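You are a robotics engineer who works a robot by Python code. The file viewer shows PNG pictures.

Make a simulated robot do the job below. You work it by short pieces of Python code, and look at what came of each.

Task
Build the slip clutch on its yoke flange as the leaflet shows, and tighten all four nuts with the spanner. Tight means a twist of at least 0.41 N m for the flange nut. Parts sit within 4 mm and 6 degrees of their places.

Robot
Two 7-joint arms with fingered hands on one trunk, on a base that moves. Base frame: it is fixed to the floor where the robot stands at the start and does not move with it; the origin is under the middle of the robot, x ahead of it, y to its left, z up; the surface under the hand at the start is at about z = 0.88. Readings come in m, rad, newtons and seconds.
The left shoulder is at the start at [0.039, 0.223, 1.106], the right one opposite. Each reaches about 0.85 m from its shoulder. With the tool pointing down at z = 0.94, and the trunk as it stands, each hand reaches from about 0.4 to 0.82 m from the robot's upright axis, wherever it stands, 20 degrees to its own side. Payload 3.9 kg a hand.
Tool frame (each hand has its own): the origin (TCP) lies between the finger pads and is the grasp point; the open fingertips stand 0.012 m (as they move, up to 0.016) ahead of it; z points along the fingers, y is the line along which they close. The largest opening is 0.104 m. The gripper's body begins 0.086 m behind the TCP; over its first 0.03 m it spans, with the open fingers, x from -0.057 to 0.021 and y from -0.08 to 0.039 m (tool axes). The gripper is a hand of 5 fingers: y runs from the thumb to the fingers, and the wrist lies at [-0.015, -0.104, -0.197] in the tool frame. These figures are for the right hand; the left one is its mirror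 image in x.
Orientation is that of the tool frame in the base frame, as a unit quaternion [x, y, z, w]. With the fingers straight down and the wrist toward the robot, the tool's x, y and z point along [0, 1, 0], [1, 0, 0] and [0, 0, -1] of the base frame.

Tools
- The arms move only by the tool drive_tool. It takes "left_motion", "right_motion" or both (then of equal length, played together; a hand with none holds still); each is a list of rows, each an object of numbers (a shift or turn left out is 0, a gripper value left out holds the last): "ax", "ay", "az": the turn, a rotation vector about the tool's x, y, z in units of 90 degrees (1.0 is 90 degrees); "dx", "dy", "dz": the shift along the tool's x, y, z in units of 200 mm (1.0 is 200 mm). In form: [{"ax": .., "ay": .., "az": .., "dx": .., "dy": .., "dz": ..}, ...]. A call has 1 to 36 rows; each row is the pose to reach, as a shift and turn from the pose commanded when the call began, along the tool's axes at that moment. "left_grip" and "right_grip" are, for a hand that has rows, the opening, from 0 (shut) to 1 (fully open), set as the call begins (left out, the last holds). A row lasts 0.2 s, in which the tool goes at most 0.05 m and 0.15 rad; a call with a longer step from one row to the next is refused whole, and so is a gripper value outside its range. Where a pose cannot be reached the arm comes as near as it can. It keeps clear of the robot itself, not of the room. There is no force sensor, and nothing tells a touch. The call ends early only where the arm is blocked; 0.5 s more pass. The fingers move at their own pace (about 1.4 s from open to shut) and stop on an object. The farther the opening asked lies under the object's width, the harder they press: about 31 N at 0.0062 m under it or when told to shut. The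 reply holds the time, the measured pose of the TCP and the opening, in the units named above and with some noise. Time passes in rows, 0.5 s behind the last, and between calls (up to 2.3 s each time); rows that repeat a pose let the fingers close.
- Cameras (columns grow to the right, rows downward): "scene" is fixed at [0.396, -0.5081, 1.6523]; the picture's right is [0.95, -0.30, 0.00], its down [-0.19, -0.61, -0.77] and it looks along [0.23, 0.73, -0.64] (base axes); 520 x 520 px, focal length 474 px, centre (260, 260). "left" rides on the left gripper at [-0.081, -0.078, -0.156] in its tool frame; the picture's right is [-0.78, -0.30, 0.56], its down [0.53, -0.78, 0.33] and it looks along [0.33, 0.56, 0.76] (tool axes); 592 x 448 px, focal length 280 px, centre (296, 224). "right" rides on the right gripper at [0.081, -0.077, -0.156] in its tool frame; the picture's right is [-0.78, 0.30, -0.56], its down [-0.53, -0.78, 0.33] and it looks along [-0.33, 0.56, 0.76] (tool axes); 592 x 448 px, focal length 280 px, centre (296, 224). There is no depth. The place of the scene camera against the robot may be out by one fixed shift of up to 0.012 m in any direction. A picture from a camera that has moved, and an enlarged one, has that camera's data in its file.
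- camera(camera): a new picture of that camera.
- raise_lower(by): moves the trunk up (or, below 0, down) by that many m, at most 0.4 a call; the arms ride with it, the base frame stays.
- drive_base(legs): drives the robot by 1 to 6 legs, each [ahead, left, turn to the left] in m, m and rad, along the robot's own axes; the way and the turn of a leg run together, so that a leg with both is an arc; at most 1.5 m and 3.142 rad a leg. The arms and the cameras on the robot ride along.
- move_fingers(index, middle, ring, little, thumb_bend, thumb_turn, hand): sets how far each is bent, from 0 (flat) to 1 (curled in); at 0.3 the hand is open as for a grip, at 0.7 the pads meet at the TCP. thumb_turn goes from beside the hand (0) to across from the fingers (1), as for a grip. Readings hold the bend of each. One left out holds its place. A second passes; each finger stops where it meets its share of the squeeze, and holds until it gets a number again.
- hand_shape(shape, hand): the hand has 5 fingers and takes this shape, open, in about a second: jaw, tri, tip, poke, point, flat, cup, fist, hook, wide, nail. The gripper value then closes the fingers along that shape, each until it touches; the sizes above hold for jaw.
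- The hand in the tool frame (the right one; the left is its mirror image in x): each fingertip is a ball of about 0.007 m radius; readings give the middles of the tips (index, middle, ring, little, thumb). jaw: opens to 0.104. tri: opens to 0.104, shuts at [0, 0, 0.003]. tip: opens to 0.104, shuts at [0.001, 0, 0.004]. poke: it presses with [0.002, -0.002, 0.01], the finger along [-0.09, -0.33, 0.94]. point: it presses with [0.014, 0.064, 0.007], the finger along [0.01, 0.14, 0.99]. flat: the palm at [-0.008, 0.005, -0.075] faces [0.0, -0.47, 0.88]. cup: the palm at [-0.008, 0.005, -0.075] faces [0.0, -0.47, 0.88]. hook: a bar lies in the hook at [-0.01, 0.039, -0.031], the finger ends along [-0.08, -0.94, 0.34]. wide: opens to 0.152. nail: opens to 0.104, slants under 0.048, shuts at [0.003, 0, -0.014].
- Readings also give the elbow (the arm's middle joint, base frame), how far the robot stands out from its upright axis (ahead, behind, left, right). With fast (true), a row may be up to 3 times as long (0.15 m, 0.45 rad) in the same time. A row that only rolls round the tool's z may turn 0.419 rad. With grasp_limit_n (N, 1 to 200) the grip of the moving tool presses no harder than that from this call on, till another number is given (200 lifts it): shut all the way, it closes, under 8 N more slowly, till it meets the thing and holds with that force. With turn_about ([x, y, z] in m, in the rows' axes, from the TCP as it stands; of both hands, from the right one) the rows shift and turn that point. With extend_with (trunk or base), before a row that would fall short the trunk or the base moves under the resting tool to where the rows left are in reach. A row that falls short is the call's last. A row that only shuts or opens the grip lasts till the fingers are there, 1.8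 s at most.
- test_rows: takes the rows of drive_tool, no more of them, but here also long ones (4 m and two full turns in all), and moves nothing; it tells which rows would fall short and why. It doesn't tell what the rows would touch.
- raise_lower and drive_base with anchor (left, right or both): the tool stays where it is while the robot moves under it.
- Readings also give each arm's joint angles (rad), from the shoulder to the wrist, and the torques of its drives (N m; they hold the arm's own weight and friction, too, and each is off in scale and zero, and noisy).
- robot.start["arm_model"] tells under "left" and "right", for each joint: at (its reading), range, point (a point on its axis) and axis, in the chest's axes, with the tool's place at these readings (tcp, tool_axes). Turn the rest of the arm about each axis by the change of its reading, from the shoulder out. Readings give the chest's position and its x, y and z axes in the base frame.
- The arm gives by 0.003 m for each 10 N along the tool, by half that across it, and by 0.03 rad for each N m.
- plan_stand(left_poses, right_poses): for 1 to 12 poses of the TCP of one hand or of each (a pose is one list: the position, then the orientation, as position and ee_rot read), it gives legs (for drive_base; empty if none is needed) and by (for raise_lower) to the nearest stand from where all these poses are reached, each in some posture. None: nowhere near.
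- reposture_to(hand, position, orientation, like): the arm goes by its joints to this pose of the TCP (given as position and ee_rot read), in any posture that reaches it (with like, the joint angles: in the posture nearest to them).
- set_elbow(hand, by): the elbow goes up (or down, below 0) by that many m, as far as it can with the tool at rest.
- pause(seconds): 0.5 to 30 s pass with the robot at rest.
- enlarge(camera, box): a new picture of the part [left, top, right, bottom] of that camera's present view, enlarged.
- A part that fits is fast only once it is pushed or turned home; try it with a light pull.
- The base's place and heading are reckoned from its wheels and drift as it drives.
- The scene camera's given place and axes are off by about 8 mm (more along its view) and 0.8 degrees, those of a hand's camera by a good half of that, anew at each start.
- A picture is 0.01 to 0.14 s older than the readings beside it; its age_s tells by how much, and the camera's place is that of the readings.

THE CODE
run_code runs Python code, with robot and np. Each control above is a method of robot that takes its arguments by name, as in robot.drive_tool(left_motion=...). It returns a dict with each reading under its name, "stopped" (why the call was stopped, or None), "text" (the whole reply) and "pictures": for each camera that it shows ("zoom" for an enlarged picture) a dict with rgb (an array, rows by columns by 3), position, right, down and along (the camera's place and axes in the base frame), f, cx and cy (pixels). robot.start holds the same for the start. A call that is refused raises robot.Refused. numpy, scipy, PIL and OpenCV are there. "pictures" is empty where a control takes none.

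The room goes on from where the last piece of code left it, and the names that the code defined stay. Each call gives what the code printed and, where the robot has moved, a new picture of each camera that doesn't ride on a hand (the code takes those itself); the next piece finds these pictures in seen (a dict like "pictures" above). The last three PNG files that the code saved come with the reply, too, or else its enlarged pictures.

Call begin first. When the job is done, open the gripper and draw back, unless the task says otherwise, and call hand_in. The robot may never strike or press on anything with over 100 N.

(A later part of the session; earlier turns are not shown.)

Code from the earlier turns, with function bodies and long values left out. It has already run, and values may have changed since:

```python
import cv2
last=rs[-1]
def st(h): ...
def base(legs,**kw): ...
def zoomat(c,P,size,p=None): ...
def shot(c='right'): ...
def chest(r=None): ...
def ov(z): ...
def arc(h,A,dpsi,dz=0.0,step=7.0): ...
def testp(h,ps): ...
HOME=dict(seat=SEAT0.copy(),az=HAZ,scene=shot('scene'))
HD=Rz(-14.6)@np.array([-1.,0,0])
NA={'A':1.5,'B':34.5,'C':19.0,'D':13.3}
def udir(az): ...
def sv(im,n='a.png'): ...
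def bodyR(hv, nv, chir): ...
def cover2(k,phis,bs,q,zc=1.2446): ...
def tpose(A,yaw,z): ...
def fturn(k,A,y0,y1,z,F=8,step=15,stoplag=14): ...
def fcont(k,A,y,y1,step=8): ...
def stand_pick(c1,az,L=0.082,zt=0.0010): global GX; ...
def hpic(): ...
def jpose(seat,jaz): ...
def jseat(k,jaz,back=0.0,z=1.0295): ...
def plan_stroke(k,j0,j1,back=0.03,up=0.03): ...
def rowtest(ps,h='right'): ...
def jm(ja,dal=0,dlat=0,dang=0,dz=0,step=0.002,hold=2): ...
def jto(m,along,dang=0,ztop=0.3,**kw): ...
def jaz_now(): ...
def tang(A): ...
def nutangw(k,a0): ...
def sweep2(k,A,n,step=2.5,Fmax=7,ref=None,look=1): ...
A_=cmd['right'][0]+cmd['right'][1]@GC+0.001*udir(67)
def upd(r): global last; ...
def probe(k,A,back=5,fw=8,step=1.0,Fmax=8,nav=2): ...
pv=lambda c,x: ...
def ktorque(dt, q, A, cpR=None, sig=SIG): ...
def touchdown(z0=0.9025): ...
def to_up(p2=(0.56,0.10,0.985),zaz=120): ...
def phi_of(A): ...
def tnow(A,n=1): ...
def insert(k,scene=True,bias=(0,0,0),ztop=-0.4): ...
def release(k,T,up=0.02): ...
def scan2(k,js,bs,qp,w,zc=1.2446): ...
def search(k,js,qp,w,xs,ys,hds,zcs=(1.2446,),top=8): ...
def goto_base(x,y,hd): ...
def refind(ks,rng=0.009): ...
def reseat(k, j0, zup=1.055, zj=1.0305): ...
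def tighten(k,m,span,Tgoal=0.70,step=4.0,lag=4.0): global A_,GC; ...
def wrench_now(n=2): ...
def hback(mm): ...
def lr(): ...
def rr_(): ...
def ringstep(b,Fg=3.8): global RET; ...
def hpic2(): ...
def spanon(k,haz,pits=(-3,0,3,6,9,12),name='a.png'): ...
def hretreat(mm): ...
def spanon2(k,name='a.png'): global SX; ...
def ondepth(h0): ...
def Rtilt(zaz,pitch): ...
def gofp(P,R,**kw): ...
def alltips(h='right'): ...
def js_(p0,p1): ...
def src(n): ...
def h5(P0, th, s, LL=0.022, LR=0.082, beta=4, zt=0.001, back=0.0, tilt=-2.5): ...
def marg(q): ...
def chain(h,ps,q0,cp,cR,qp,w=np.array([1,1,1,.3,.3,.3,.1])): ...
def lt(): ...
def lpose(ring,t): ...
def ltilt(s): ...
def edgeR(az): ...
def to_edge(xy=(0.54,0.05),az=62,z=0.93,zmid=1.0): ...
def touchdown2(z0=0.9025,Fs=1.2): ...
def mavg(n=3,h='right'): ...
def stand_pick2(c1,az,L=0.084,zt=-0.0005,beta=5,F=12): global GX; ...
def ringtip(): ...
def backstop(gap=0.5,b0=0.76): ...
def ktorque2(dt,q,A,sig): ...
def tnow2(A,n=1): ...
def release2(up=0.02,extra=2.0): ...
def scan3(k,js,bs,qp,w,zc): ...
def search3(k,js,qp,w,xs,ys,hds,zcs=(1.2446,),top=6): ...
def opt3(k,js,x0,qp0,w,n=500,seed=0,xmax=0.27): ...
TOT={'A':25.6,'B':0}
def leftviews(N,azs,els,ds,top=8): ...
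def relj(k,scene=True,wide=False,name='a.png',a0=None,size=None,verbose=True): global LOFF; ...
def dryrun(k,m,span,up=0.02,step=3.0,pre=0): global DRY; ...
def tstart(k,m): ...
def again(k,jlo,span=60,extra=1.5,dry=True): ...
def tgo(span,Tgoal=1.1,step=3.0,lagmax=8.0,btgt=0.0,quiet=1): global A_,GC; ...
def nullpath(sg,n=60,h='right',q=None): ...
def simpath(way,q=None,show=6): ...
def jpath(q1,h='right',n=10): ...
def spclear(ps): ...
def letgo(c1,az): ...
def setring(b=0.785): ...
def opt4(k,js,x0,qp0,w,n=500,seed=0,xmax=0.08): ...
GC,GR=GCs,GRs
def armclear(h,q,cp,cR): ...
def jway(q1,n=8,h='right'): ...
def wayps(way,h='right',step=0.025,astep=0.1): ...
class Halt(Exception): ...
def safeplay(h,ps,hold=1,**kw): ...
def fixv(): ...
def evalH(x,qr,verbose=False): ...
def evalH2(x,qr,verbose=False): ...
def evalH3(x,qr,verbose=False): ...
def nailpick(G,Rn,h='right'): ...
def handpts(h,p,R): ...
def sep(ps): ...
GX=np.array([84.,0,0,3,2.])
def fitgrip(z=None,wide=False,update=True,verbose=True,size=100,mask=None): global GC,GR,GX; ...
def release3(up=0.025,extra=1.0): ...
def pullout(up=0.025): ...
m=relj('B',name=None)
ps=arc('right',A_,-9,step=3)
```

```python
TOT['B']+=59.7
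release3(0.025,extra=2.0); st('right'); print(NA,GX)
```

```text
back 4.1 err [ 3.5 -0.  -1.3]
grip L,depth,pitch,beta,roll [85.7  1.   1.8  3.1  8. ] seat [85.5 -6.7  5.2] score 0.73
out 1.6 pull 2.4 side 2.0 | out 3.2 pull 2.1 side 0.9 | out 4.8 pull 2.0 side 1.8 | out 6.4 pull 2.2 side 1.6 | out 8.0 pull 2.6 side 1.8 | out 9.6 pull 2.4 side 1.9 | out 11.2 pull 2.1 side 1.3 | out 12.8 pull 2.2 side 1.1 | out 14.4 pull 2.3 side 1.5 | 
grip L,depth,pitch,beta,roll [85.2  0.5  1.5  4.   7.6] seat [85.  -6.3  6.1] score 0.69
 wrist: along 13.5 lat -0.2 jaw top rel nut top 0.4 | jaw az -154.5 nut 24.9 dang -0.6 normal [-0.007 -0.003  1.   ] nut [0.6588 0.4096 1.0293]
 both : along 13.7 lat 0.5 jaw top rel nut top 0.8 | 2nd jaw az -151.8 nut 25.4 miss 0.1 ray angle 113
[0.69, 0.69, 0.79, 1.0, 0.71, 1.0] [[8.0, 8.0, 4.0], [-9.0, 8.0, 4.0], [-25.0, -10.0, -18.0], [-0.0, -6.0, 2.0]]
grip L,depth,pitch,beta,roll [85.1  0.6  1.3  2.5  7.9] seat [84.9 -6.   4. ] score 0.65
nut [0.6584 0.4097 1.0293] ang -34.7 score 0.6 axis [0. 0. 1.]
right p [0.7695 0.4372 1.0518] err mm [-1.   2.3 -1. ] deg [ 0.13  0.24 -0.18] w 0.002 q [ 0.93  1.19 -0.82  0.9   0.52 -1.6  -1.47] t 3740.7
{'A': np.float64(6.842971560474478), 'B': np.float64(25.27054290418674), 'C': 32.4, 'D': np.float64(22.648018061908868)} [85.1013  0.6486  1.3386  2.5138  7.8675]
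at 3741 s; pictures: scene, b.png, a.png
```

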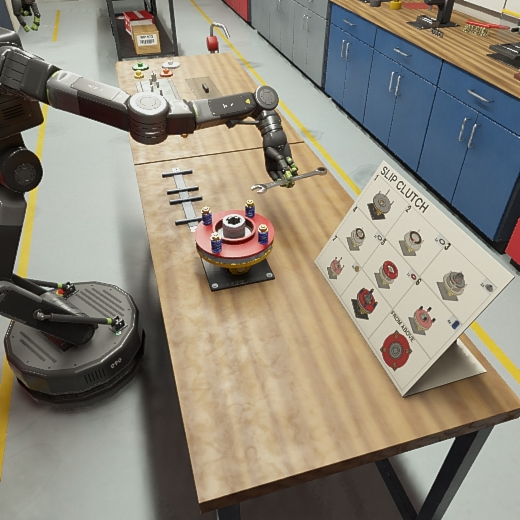

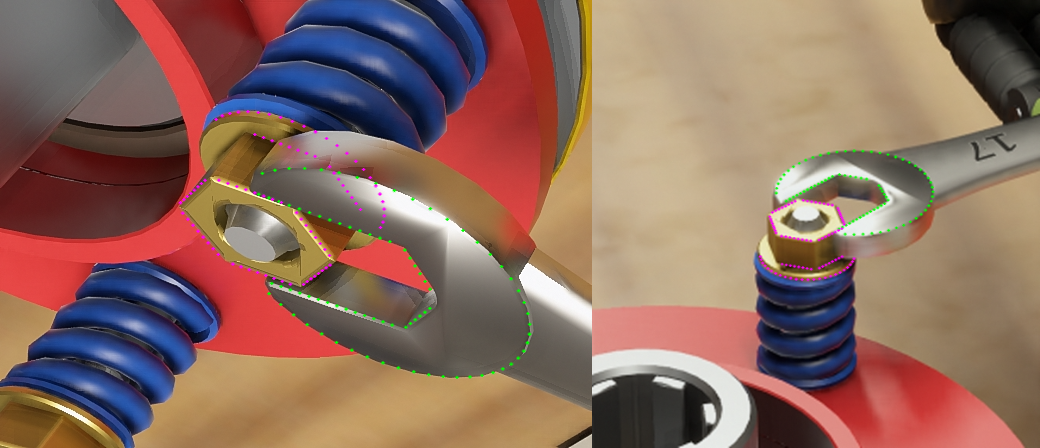

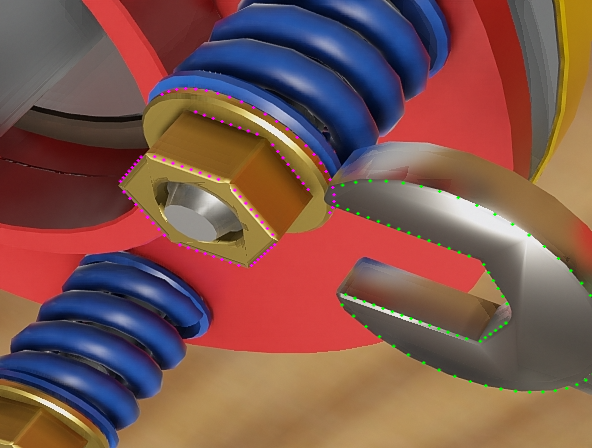

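```python
reseat('B',265.5,zj=1.0315); m=relj('B',wide=True)
dryrun('B',m,64); m=relj('B',wide=True)
```

```text
right p [0.6857 0.5233 1.0264] err mm [-1.8  3.9 -1.1] deg [0.37 0.05 0.04] w 0.002 q [ 0.55  1.94 -1.22  1.99  0.55 -0.77 -1.28] t 3745.5
grip L,depth,pitch,beta,roll [84.8 -0.8  1.8  3.6  8.4] seat [84.5 -6.6  4. ] score 0.61
 wrist: along 35.1 lat 0.9 jaw top rel nut top 1.7 | jaw az -94.5 nut 25.3 dang -0.2 normal [-0.002  0.007  1.   ] nut [0.6554 0.4084 1.0293]
 both : along 35.2 lat 1.2 jaw top rel nut top 2.0 | 2nd jaw az -93.6 nut 26.5 miss 0.1 ray angle 80
dry 69.9 3.9 resid [0.32 0.29 0.15 0.17 0.05 0.05 0.01] q [ 0.57  2.01 -1.26  1.94  0.6  -0.66 -1.33] [ 0.87  1.24 -0.8   0.89  0.57 -1.63 -1.41] max dq 0.09 at 4.0
grip L,depth,pitch,beta,roll [86.9  0.4  1.7  1.8  8.4] seat [86.7 -6.5  2.7] score 0.52
 wrist: along 32.8 lat 0.9 jaw top rel nut top 2.0 | jaw az -96.2 nut 25.5 dang 1.7 normal [0.001 0.009 1.   ] nut [0.654  0.4082 1.0293]
 both : along 33.1 lat 1.7 jaw top rel nut top 2.5 | 2nd jaw az -95.9 nut 26.6 miss 0.1 ray angle 80
at 3775 s; pictures: scene, a.png
```

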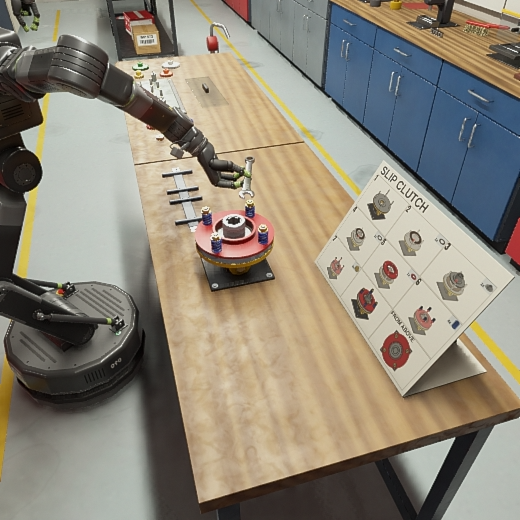

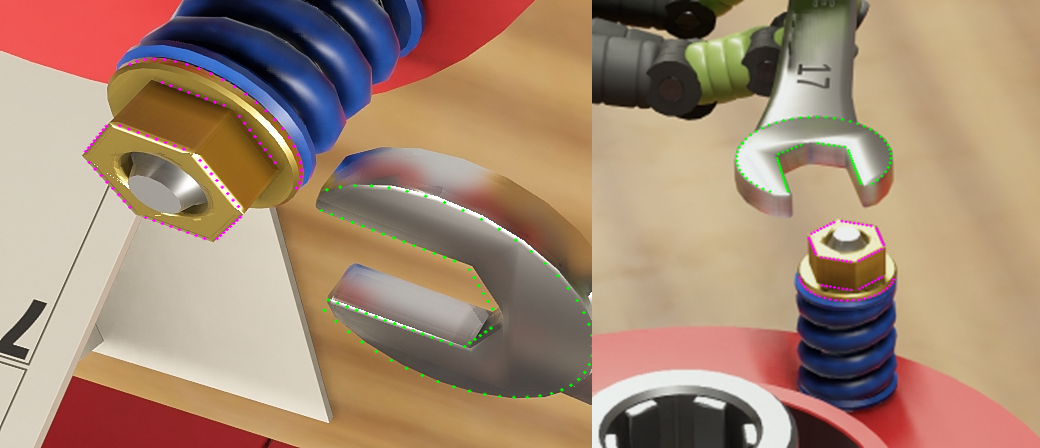

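```python
m=insert('B',scene=True,ztop=0.7); print(m)
```

```text
grip L,depth,pitch,beta,roll [86.   0.6  1.6  1.4  8.1] seat [85.9 -6.3  2.3] score 0.61
 wrist: along 33.7 lat 1.3 jaw top rel nut top 1.9 | jaw az -96.7 nut 25.8 dang 2.4 normal [0.005 0.006 1.   ] nut [0.654  0.4082 1.0293]
 both : along 33.8 lat 1.7 jaw top rel nut top 2.1 | 2nd jaw az -95.9 nut 26.5 miss 0.0 ray angle 80
grip L,depth,pitch,beta,roll [85.1  1.4  2.1  2.4  8.5] seat [84.9 -7.2  4.4] score 0.71
 wrist: along 22.1 lat 2.0 jaw top rel nut top 0.9 | jaw az -93.9 nut 24.7 dang -1.4 normal [0.002 0.017 1.   ] nut [0.6557 0.4076 1.0293]
 both : along 21.8 lat 1.3 jaw top rel nut top 0.4 | 2nd jaw az -93.8 nut 23.4 miss 0.2 ray angle 78
grip L,depth,pitch,beta,roll [85.9 -0.   2.1  2.2  8.4] seat [85.7 -7.1  2.8] score 0.69
 wrist: along 22.3 lat -0.6 jaw top rel nut top 0.5 | jaw az -94.1 nut 25.3 dang -0.7 normal [0.005 0.015 1.   ] nut [0.6543 0.4076 1.0293]
 both : along 22.2 lat -0.9 jaw top rel nut top 0.3 | 2nd jaw az -93.8 nut 23.5 miss 0.1 ray angle 78
grip L,depth,pitch,beta,roll [84.8  0.9  1.7  3.6  8.9] seat [84.5 -6.5  5.8] score 0.66
 wrist: along 11.3 lat -1.0 jaw top rel nut top -1.3 | jaw az -92.7 nut 25.1 dang -2.2 normal [-0.009  0.009  1.   ] nut [0.6559 0.4084 1.0293]
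 both : along 11.6 lat -0.1 jaw top rel nut top -0.7 | 2nd jaw az -93.3 nut 25.5 miss 0.2 ray angle 78
  push 0.2
grip L,depth,pitch,beta,roll [84.7  1.6  1.8  2.6  9. ] seat [84.6 -6.6  5. ] score 0.66
 wrist: along 7.7 lat 0.7 jaw top rel nut top 0.8 | jaw az -93.7 nut 25.5 dang -0.8 normal [-0.008  0.013  1.   ] nut [0.6572 0.4072 1.0293]
 both : along 7.4 lat -0.4 jaw top rel nut top 0.2 | 2nd jaw az -93.9 nut 26.9 miss 0.2 ray angle 78
  push 0.3
grip L,depth,pitch,beta,roll [85.6 -0.2  1.3  3.6  8.4] seat [85.4 -5.8  4.8] score 0.65
 wrist: along 1.8 lat -0.4 jaw top rel nut top -0.1 | jaw az -92.8 nut 25.3 dang -1.9 normal [-0.002 -0.001  1.   ] nut [0.6564 0.4066 1.0293]
 both : along 2.0 lat -0.3 jaw top rel nut top 0.2 | 2nd jaw az -92.5 nut 28.1 miss 0.8 ray angle 78
  push 0.2
[np.float64(1.9585317143608216), np.float64(-0.27631288800299536), np.float64(0.17612155708676094), np.float64(-92.81887024676871), np.float64(25.33039114961797)]
at 3781 s; pictures: scene, t.png, a.png
```

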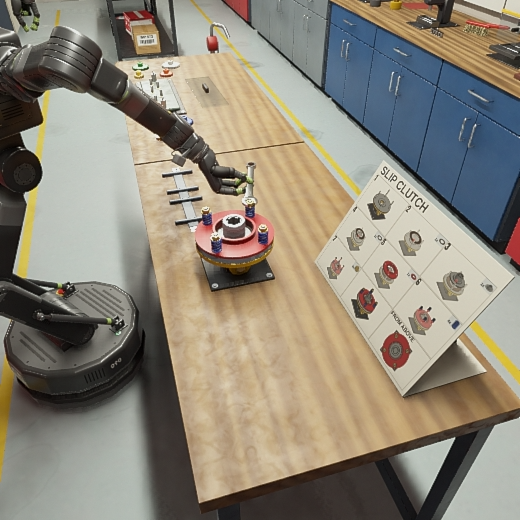

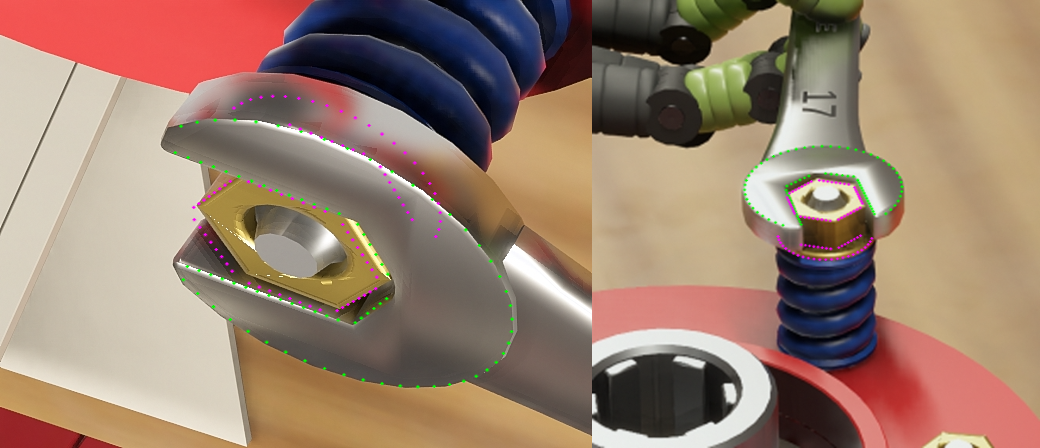

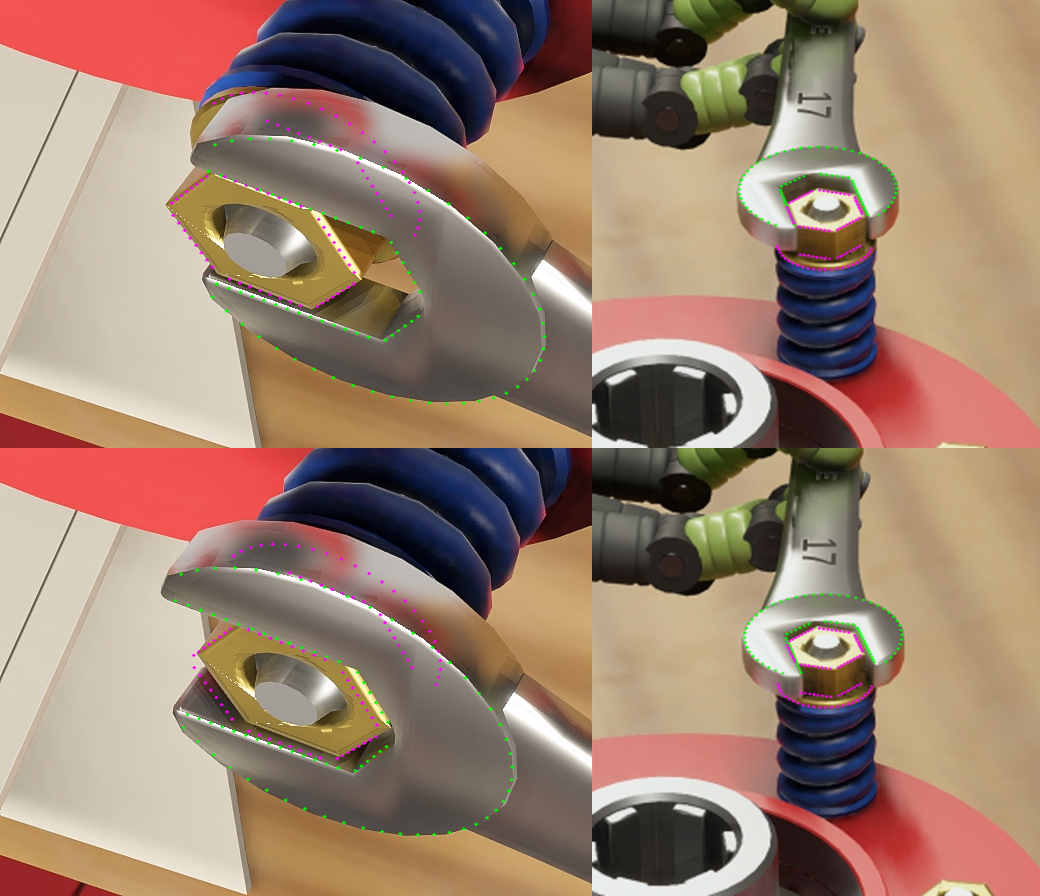

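```python
tstart('B',m); T=tgo(60,1.1,3.0,btgt=3.5)
```

```text
3 nut 0.2 (0.52) T -0.22+-0.11 F -0.1 w [-2.  -0.4  1.6] -0.04 def 0.1 lag 0.0 db 0.0 dr 0.0 grip [85.2  1.8  2.6  3.1  9.2] ring [-10. -18.] y [ 8.  8. -6.]
6 nut -0.4 (0.52) T 0.23+-0.11 F 2.6 w [2.3 0.4 0.3] 0.03 def 3.4 lag 1.1 db 0.0 dr 0.0 grip [86.   1.3  2.8  3.2  9.2] ring [-10. -18.] y [ 8.  8. -6.]
9 nut -2.7 (0.49) T 0.54+-0.11 F 5.5 w [ 6.3 -1.  -0.6] -0.01 def 5.3 lag 2.8 db 0.0 dr 0.0 grip [85.2  0.9  1.6  2.3  8.9] ring [-10. -18.] y [ 8.  8. -6.]
12 nut -4.3 (0.42) T 0.51+-0.11 F 6.0 w [ 6.2 -0.3 -0.3] -0.04 def 4.3 lag 3.8 db 0.0 dr 0.0 grip [86.1 -0.5  2.   0.6  7.9] ring [-10. -18.] y [ 8.  8. -6.]
15 nut -7.1 (0.51) T 0.64+-0.11 F 7.1 w [ 7.6 -0.7 -0.4] -0.04 def 6.6 lag 3.6 db 0.0 dr 0.0 grip [86.1  1.9  2.5  3.3  9.5] ring [-10. -18.] y [ 8.  8. -6.]
18 nut -9.0 (0.46) T 0.74+-0.11 F 7.2 w [ 8.  -1.  -0.4] 0.03 def 6.6 lag 4.4 db 0.0 dr 0.0 grip [85.8  0.5  1.2  1.7  8.7] ring [-10. -18.] y [ 8.  8. -6.]
21 nut -9.1 (0.51) T 1.14+-0.11 F 11.0 w [12.  -0.8 -0.3] 0.09 def 8.6 lag 4.6 db 0.4 dr 0.0 grip [85.7  0.5  1.4  4.5  8.9] ring [ -9. -17.] y [ 8.  9. -6.]
nut slows
END nut turned -9.1 now 16.2 T 1.19+-0.08 F 11.0 [12.32 -0.69 -0.39  0.1   0.09 -0.  ]
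at 3787 s; pictures: scene, b.png
```

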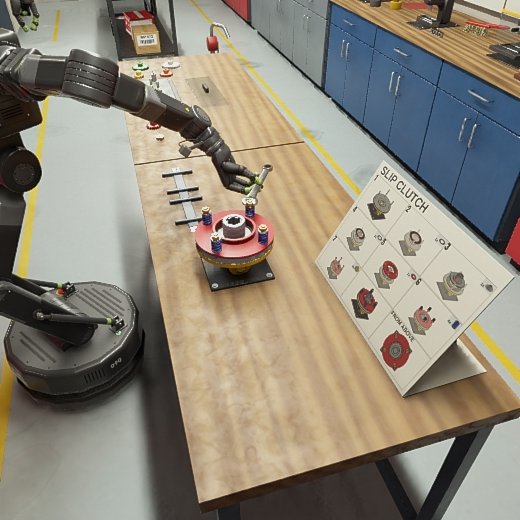

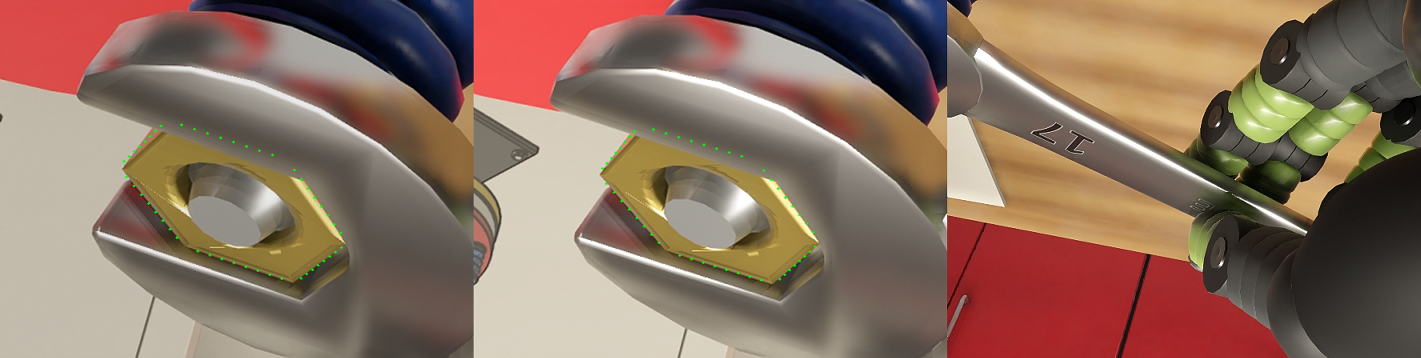

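```python
TOT['B']+=9.1
release3(0.025,extra=1.5); st('right'); print(NA,GX)
```

```text
back 7.0 err [-0.2 -0.4  0.5]
grip L,depth,pitch,beta,roll [84.5 -1.   1.1  3.4  8.5] seat [84.3 -5.6  3.6] score 0.57
out 1.6 pull 1.5 side 0.8 | out 3.2 pull 3.0 side 1.4 | out 4.8 pull 2.8 side 2.1 | out 6.4 pull 3.2 side 2.0 | out 8.0 pull 2.9 side 1.8 | out 9.6 pull 3.2 side 2.3 | out 11.2 pull 2.6 side 1.2 | out 12.8 pull 2.8 side 1.5 | out 14.4 pull 2.7 side 0.9 | 
grip L,depth,pitch,beta,roll [86.6 -0.5  3.1  4.6  9.8] seat [86.1 -8.6  5.9] score 0.67
 wrist: along 14.3 lat 0.8 jaw top rel nut top 2.8 | jaw az -106.0 nut 18.7 dang 4.7 normal [-0.01   0.039  0.999] nut [0.6563 0.4072 1.0293]
 both : along 14.2 lat 0.5 jaw top rel nut top 2.6 | 2nd jaw az -104.5 nut 17.5 miss 0.1 ray angle 88
[0.67, 0.67, 0.78, 1.0, 0.71, 1.0] [[8.0, 9.0, 3.0], [-8.0, 10.0, 5.0], [-25.0, -10.0, -14.0], [-1.0, -5.0, 2.0]]
grip L,depth,pitch,beta,roll [85.2 -0.   3.3  1.5 10.3] seat [84.9 -8.8  1.7] score 0.66
nut [0.6574 0.4077 1.0293] ang 15.9 score 0.53 axis [0. 0. 1.]
right p [0.7074 0.5114 1.0517] err mm [-2.7  2.8 -0.7] deg [ 0.24  0.13 -0.09] w 0.0023 q [ 0.53  1.85 -1.03  1.88  0.75 -1.01 -1.34] t 3800.2
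{'A': np.float64(6.842971560474478), 'B': np.float64(15.919540333686172), 'C': 32.4, 'D': np.float64(22.648018061908868)} [85.2359 -0.0302  3.283   1.4978 10.3268]
at 3800 s; pictures: scene, b.png, a.png
```

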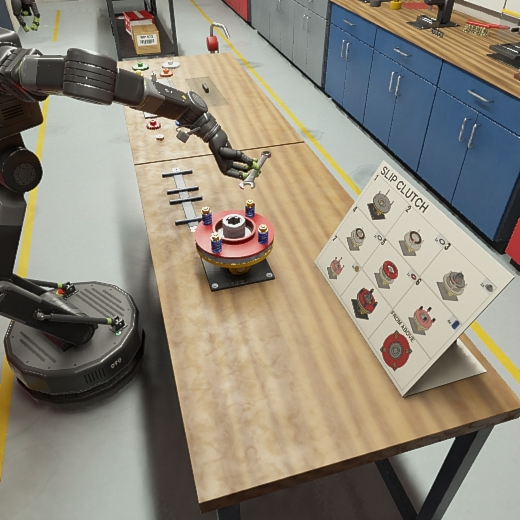

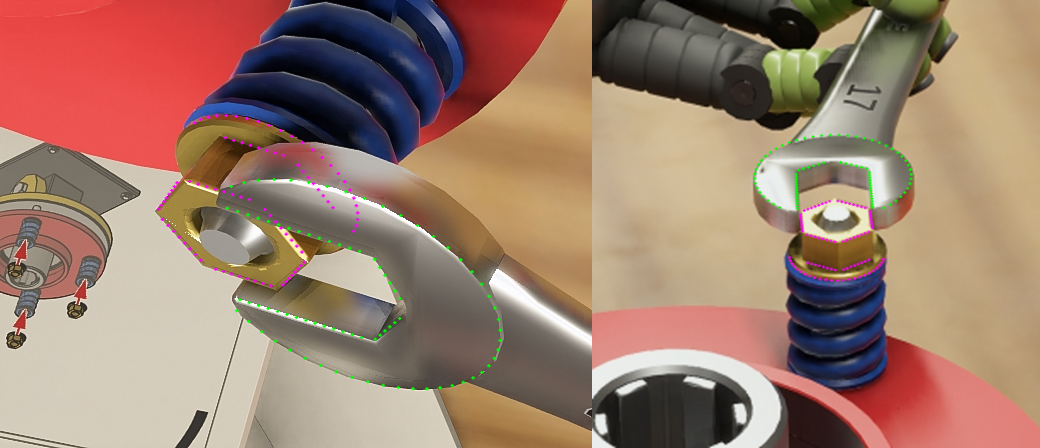

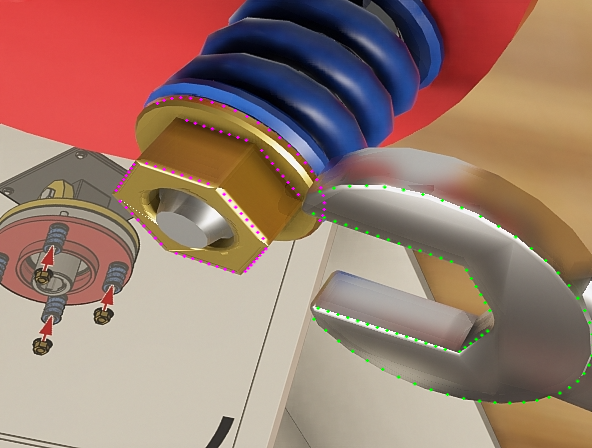

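```python
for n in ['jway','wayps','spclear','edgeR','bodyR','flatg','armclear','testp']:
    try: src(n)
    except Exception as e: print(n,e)
print(HD, last['robot x, y, heading'], chest())
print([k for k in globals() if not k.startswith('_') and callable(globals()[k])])
sv(cv2.resize(HOME['scene']['rgb'],None,fx=2,fy=2,interpolation=cv2.INTER_CUBIC),'a.png')
```

```text
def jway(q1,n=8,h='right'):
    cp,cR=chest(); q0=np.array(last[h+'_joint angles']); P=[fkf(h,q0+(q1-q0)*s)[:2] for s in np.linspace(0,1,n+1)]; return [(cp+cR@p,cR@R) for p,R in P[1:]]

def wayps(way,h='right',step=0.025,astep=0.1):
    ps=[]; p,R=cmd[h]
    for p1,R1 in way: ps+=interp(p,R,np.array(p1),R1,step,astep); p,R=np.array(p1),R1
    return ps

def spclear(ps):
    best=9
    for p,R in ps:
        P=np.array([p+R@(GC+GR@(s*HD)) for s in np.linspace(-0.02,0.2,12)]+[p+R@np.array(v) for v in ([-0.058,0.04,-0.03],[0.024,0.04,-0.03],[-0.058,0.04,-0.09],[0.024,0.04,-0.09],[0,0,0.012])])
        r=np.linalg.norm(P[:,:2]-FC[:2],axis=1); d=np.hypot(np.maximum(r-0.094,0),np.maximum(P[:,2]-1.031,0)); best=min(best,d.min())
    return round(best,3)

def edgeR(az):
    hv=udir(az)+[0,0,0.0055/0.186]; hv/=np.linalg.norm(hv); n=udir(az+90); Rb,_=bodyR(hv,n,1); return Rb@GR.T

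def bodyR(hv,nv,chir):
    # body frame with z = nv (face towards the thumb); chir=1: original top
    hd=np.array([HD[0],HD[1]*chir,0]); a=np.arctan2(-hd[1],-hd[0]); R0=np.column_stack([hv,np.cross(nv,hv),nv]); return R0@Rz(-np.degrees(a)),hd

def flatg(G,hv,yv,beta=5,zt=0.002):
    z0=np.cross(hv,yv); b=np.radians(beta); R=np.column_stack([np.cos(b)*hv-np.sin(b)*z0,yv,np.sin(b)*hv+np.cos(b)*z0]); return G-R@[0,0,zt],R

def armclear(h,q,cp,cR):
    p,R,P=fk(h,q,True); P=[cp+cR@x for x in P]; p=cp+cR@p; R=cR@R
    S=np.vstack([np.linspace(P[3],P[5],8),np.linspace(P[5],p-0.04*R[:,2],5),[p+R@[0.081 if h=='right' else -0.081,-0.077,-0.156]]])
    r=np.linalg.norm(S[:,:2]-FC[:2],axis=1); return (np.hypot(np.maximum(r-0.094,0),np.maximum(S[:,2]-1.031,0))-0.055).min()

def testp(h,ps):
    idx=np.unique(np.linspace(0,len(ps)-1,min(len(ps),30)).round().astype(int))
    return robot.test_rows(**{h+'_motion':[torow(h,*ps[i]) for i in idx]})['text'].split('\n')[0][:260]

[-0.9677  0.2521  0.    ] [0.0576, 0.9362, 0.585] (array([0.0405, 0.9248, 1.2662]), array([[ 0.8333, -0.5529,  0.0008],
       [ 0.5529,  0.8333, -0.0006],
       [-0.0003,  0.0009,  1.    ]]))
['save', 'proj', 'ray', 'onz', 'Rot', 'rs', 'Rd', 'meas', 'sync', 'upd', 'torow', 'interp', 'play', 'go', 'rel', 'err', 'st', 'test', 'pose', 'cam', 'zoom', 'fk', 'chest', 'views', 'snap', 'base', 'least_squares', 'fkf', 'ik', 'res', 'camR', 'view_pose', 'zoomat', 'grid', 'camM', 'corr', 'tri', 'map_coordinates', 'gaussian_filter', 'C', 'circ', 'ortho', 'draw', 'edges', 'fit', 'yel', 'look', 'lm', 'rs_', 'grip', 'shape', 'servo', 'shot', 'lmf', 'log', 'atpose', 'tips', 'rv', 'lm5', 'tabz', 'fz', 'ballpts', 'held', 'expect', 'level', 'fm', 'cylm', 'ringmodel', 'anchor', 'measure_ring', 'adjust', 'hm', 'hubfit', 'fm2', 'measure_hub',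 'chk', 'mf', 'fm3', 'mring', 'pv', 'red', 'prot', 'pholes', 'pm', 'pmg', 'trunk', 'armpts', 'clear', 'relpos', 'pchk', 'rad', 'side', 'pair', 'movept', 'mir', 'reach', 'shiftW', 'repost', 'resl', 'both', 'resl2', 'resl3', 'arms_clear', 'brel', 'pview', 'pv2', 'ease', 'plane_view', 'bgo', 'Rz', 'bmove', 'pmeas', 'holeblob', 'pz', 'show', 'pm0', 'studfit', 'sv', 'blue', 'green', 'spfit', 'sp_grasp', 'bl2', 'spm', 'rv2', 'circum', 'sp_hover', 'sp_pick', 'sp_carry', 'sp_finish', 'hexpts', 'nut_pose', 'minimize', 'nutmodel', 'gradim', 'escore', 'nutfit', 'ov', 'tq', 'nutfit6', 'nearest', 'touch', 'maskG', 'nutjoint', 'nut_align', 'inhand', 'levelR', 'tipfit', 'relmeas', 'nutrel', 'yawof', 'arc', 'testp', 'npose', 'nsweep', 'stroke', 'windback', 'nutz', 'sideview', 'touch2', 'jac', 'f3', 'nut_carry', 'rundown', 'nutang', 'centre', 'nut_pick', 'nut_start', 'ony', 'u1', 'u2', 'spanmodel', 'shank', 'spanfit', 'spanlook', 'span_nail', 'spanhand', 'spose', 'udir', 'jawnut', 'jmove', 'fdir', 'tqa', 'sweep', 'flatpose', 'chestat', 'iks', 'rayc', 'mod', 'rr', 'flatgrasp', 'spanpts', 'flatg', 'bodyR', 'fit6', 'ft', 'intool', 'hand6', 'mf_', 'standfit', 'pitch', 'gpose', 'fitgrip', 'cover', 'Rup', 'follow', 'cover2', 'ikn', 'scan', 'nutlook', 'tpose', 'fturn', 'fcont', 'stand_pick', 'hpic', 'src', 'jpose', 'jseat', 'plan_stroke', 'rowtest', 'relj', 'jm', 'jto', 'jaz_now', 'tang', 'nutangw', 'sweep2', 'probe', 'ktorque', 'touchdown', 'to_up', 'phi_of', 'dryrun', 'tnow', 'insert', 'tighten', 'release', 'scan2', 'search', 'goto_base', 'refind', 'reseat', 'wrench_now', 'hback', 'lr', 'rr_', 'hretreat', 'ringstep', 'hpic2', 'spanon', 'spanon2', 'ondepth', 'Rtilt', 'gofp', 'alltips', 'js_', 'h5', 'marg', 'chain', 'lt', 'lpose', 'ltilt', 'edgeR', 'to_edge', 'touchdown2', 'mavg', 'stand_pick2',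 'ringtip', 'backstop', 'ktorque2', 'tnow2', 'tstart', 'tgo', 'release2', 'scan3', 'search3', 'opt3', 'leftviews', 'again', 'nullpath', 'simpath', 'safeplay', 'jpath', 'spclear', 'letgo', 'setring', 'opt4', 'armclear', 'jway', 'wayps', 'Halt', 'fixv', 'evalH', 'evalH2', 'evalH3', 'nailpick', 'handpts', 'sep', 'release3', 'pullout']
at 3800 s; pictures: a.png
```

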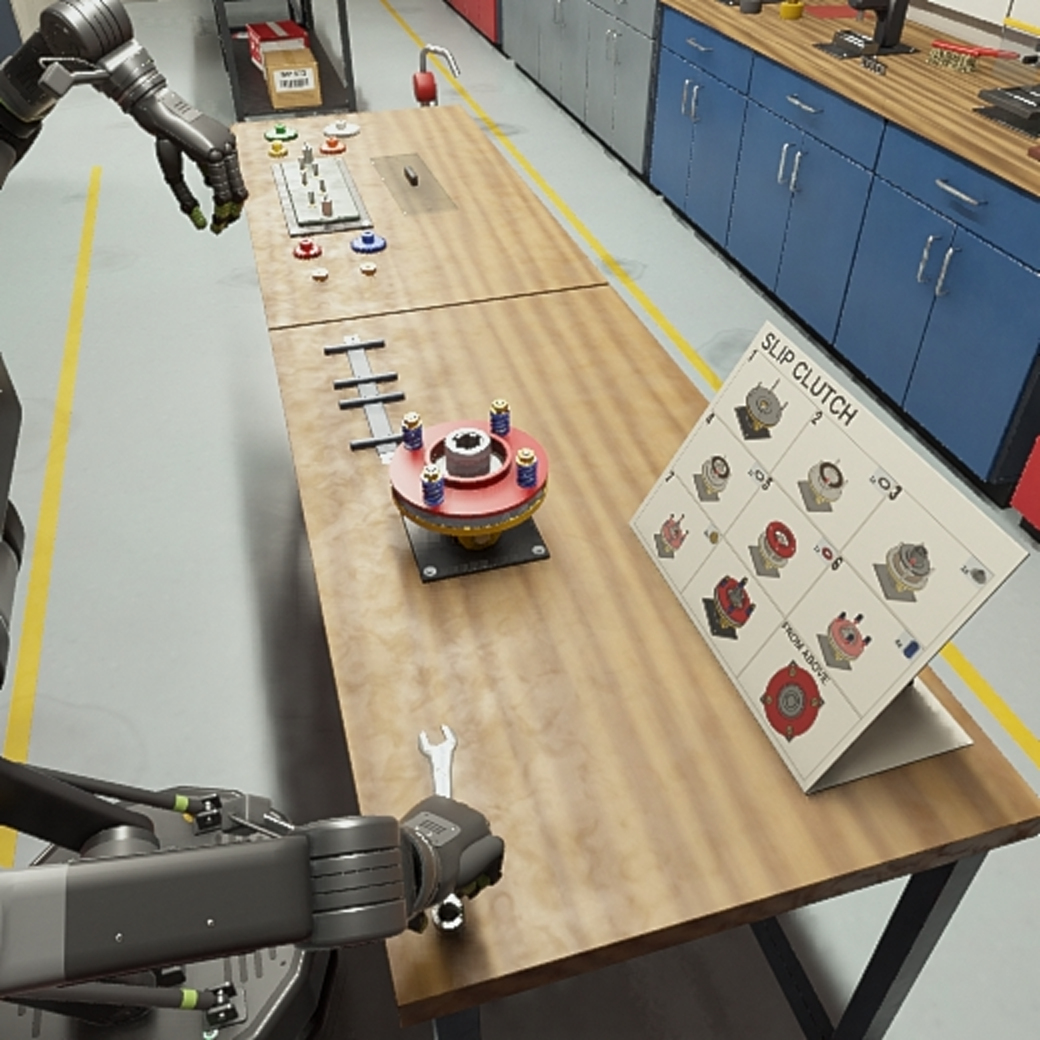

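```python
q1=np.array([1.06,1.62,-1.14,1.96,1.0,-0.96,1.09])
way=jway(q1,n=10); n=len(way)
way=[(p+np.array([0,0.02,0.02])*min(1,(i+1)/2)*(1 if i<n-1 else 1),R) for i,(p,R) in enumerate(way)]
for p,R in way:
    ring=p+R@(GC+GR@(0.186*HD)); head=p+R@GC
    print(p.round(3),'head',head.round(3),'ring',ring.round(3),'z',R[:,2].round(2),'y',R[:,1].round(2))
ps=wayps(way,step=0.015,astep=0.08); print(len(ps),spclear(ps),testp('right',ps))
sv(cv2.resize(robot.start['pictures']['scene']['rgb'],None,fx=2,fy=2,interpolation=cv2.INTER_CUBIC),'a.png')
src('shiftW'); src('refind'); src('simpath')
```

```text
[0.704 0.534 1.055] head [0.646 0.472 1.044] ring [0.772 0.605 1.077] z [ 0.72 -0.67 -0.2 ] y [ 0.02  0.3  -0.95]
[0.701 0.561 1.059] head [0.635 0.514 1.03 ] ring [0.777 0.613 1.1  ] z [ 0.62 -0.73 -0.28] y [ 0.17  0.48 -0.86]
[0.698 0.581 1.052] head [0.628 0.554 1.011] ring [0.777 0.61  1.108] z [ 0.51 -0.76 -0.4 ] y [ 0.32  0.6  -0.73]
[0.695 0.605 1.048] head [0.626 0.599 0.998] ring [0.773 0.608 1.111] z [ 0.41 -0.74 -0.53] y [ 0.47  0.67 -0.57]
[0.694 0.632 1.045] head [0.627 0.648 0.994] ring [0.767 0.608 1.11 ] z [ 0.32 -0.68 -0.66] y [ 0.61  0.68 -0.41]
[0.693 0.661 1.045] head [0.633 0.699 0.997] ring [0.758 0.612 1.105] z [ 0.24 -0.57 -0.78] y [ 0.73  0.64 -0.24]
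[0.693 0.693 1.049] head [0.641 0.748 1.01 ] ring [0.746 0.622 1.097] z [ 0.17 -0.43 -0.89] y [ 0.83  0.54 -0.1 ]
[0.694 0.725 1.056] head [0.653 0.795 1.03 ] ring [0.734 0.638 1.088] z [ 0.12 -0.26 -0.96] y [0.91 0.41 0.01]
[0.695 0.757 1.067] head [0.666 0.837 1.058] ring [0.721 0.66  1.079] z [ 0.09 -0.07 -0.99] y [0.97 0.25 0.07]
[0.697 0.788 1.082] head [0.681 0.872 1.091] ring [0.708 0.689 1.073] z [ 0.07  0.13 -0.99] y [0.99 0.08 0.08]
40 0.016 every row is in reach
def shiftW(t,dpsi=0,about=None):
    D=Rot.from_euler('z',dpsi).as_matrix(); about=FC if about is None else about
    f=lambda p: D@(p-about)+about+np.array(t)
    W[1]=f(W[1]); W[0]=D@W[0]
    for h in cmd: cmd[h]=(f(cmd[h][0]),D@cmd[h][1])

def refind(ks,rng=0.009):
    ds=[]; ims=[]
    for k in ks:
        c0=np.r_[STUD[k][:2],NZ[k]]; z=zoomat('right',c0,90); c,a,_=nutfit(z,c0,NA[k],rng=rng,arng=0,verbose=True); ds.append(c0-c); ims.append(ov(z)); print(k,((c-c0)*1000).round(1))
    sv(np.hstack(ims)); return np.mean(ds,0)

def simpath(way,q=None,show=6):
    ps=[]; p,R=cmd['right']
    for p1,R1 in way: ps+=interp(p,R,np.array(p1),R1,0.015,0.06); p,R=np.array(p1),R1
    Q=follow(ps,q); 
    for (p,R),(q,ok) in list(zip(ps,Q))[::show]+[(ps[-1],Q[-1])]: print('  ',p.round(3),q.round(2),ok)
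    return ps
at 3800 s; pictures: scene, a.png
```

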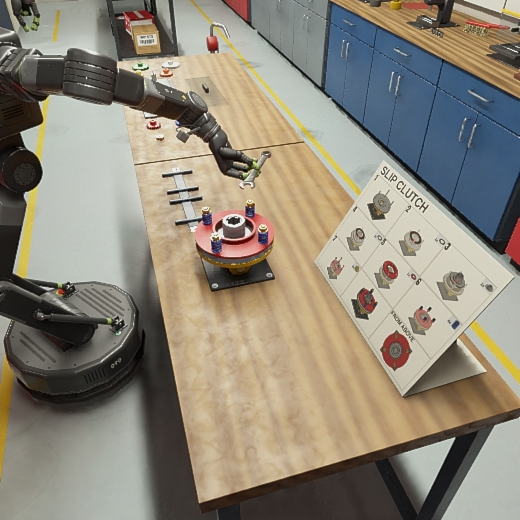

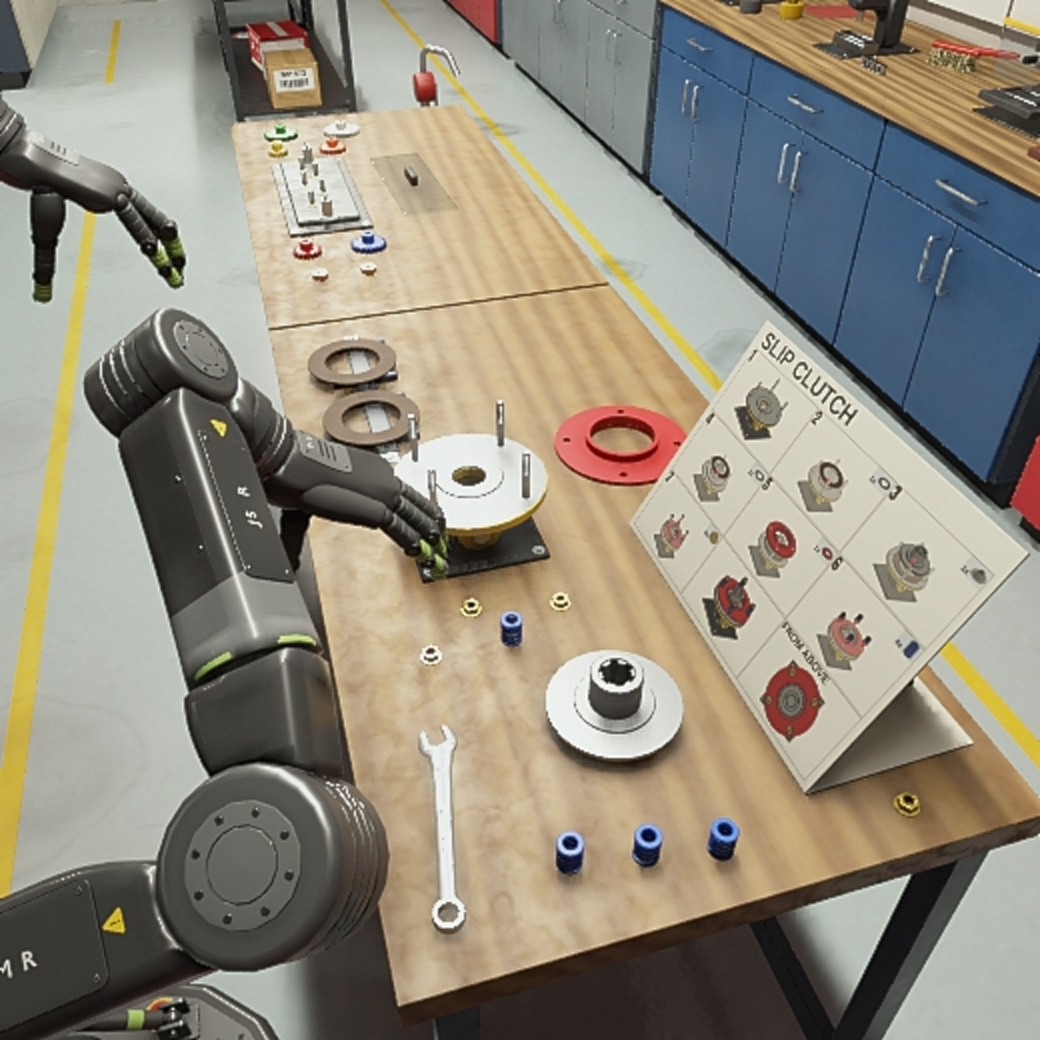

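```python
safeplay('right',ps,2); st('right'); rr_(); z=fitgrip(wide=True); sv(ov(z),'a.png')
```

```text
right p [0.6939 0.788  1.0798] err mm [-3.2 -0.3 -2.6] deg [0.47 0.28 0.06] w 0.0023 q [ 0.87  1.58 -0.88  1.97  1.02 -1.04  1.09] t 3809.5
[0.68, 0.67, 0.78, 1.0, 0.71, 1.0] [[8.0, 9.0, 3.0], [-8.0, 10.0, 5.0], [-25.0, -10.0, -14.0], [-1.0, -5.0, 2.0]]
grip L,depth,pitch,beta,roll [85.5 -0.8  1.7  0.6 10.7] seat [85.4 -6.5 -0.5] score 0.5
at 3810 s; pictures: scene, a.png
```

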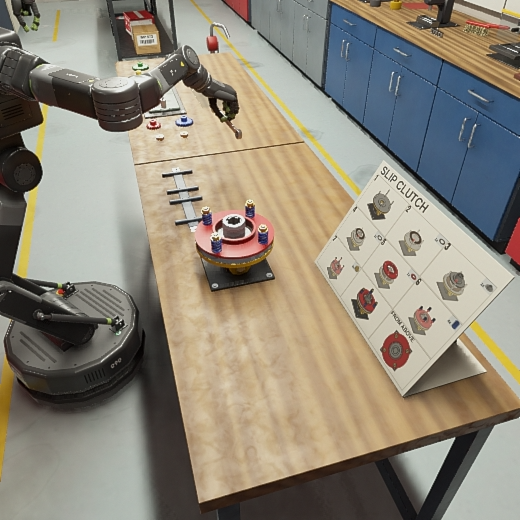

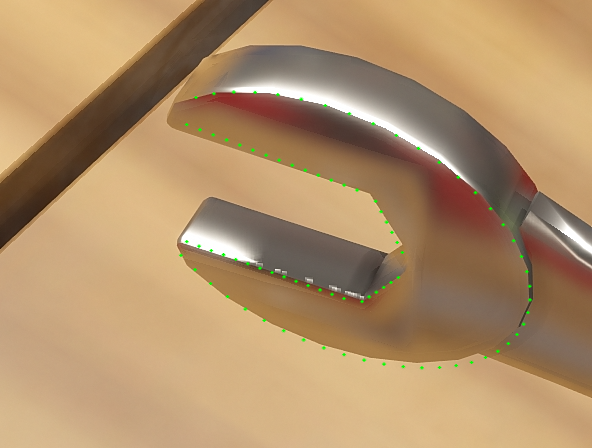

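```python
legs=goto_base(0.02,0.936,0); print(legs)
r=base(legs,anchor='right'); print(r.get('stopped')); st('right'); st('left'); rr_()
ps=wayps([(np.array([0.60,0.79,1.10]),edgeR(85)),(np.array([0.48,0.79,1.10]),edgeR(80))],step=0.015,astep=0.06)
safeplay('right',ps,2); st('right'); z=fitgrip(wide=True); sv(ov(z),'a.png')
```

```text
[[-0.03145801430581864, 0.020595954358439163, 0.0], [0, 0, -0.585]]
base [0.0215 0.9378 0.016 ]
None
right p [0.6985 0.8019 1.0797] err mm [0. 0. 0.] deg [0. 0. 0.] w 0.0023 q [ 1.28  0.47 -1.02  1.21  0.9  -1.17  0.6 ] t 3815.7
left p [0.3466 1.234  1.2406] err mm [0. 0. 0.] deg [0. 0. 0.] w 0.0096 q [ 1.3   1.18 -0.46  2.35  1.5  -1.94  0.97] t 3815.7
[0.68, 0.67, 0.77, 1.0, 0.71, 1.0] [[8.0, 9.0, 3.0], [-8.0, 10.0, 5.0], [-25.0, -9.0, -13.0], [-1.0, -5.0, 2.0]]
right p [0.4819 0.7882 1.1002] err mm [ 1.9 -1.8  0.2] deg [0.1  0.   0.16] w 0.0022 q [ 1.15  0.74 -1.05  2.26  0.59 -1.83  1.38] t 3819.8
grip L,depth,pitch,beta,roll [84.6  1.3  3.8  0.5 11.2] seat [84.2 -9.5  1.5] score 0.7
at 3820 s; pictures: scene, a.png
```

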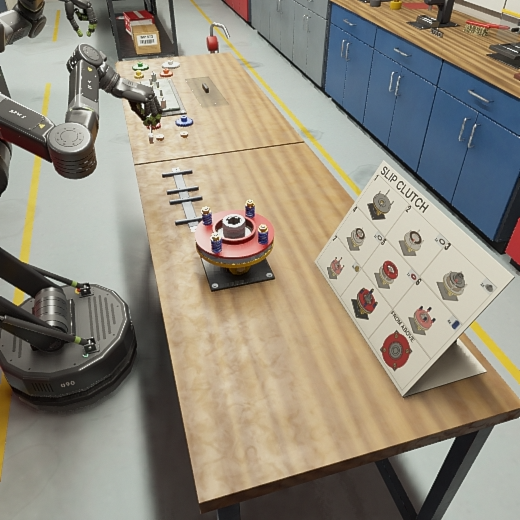

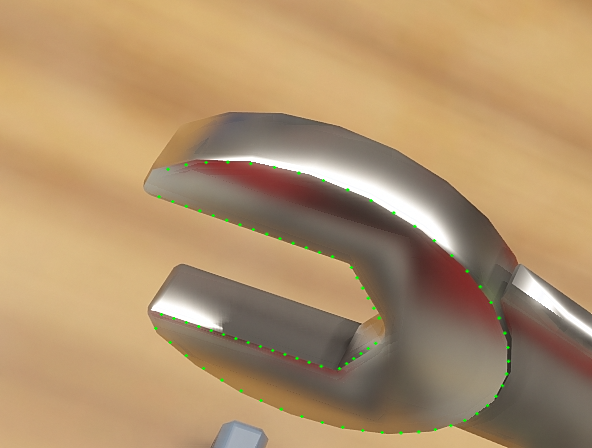

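```python
print({k:last[k] for k in last if 'elbow' in k or 'stands' in k})
legs=goto_base(0.02,0.12,0); print(legs)
r=base(legs); print(r.get('stopped')); st('right'); st('left'); rr_()
z=fitgrip(wide=True); sv(ov(z),'a.png'); sv(shot('right')['rgb'],'b.png')
```

```text
{'left_elbow': [0.1518, 1.4632, 1.2492], 'right_elbow': [0.275, 0.5088, 1.1698], 'stands out': [0.491, 0.311, 0.601, 0.506]}
[[-0.016219362117838233, -0.8176405214349949, 0.0], [0, 0, -0.018]]
base [0.0283 0.0961 0.011 ]
None
right p [ 0.4849 -0.059   1.0993] err mm [0. 0. 0.] deg [0. 0. 0.] w 0.0022 q [ 1.15  0.74 -1.05  2.26  0.59 -1.83  1.38] t 3824.8
left p [0.3544 0.3872 1.2413] err mm [0. 0. 0.] deg [0. 0. 0.] w 0.0096 q [ 1.3   1.18 -0.46  2.35  1.5  -1.94  0.97] t 3824.8
[0.68, 0.67, 0.77, 1.0, 0.71, 1.0] [[8.0, 9.0, 3.0], [-8.0, 10.0, 5.0], [-25.0, -9.0, -11.0], [-1.0, -5.0, 2.0]]
grip L,depth,pitch,beta,roll [85.4  0.9  2.1 -1.2 10.9] seat [85.2 -7.1 -1.4] score 0.52
at 3825 s; pictures: scene, a.png, b.png
```

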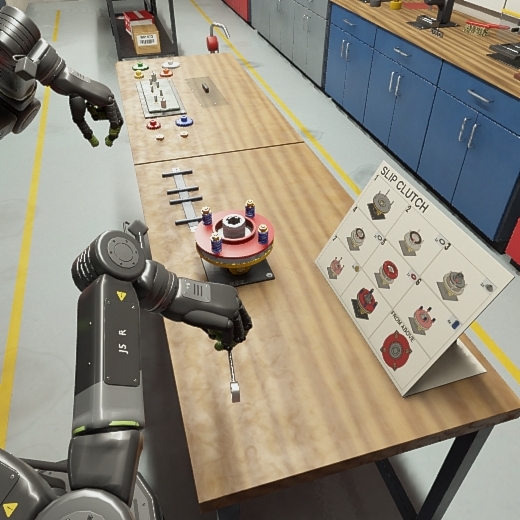

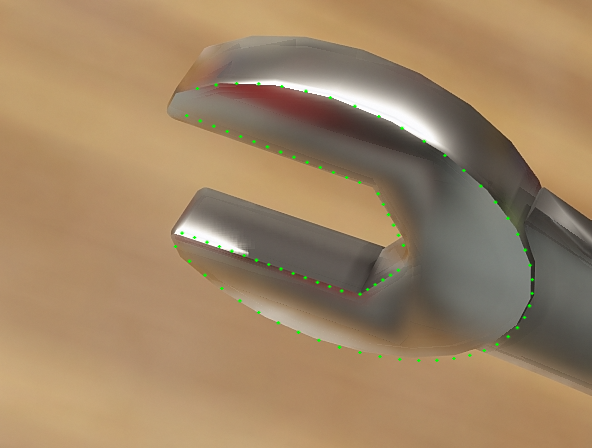

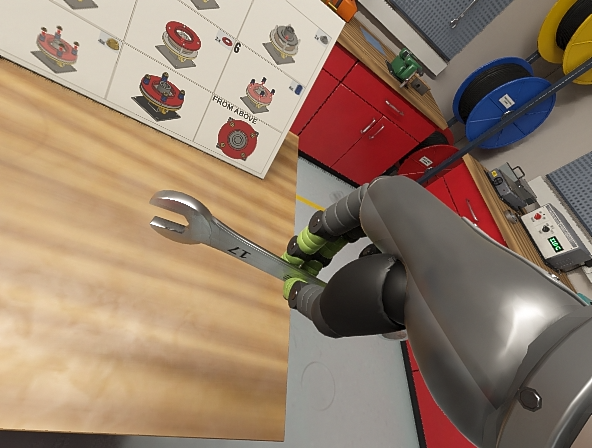

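```python
def leanR(az,t,slope=0.005/0.186):
    hv=udir(az)+[0,0,slope]; hv/=np.linalg.norm(hv); n=np.cos(np.radians(t))*udir(az+90)+[0,0,np.sin(np.radians(t))]; n=n-hv*(n@hv); n/=np.linalg.norm(n)
    Rb,_=bodyR(hv,n,1); return Rb@GR.T
R1=leanR(80,25); print(R1.round(2))
ps=wayps([(np.array([0.475,-0.03,1.0]),R1),(np.array([0.47,-0.025,0.93]),R1)],step=0.015,astep=0.06)
safeplay('right',ps,2); st('right'); rr_(); z=fitgrip(wide=True); sv(ov(z),'a.png')
zs=zoomat('scene',np.array([0.47,-0.04,0.9]),180); sv(zs['rgb'],'b.png')
```

```text
[[ 0.2   0.95 -0.24]
 [ 0.98 -0.2   0.05]
 [-0.   -0.24 -0.97]]
right p [ 0.4692 -0.0246  0.9289] err mm [-0.8  0.4 -1.1] deg [ 0.1  -0.16  0.05] w 0.0022 q [ 0.93  0.61 -1.15  1.91  0.69 -1.65  1.31] t 3827.9
[0.68, 0.67, 0.77, 1.0, 0.71, 1.0] [[8.0, 9.0, 3.0], [-8.0, 10.0, 5.0], [-25.0, -9.0, -11.0], [-1.0, -5.0, 2.0]]
grip L,depth,pitch,beta,roll [84.   0.8  2.4 -1.5 10.9] seat [83.7 -7.5 -1.9] score 0.63
at 3828 s; pictures: scene, a.png, b.png
```

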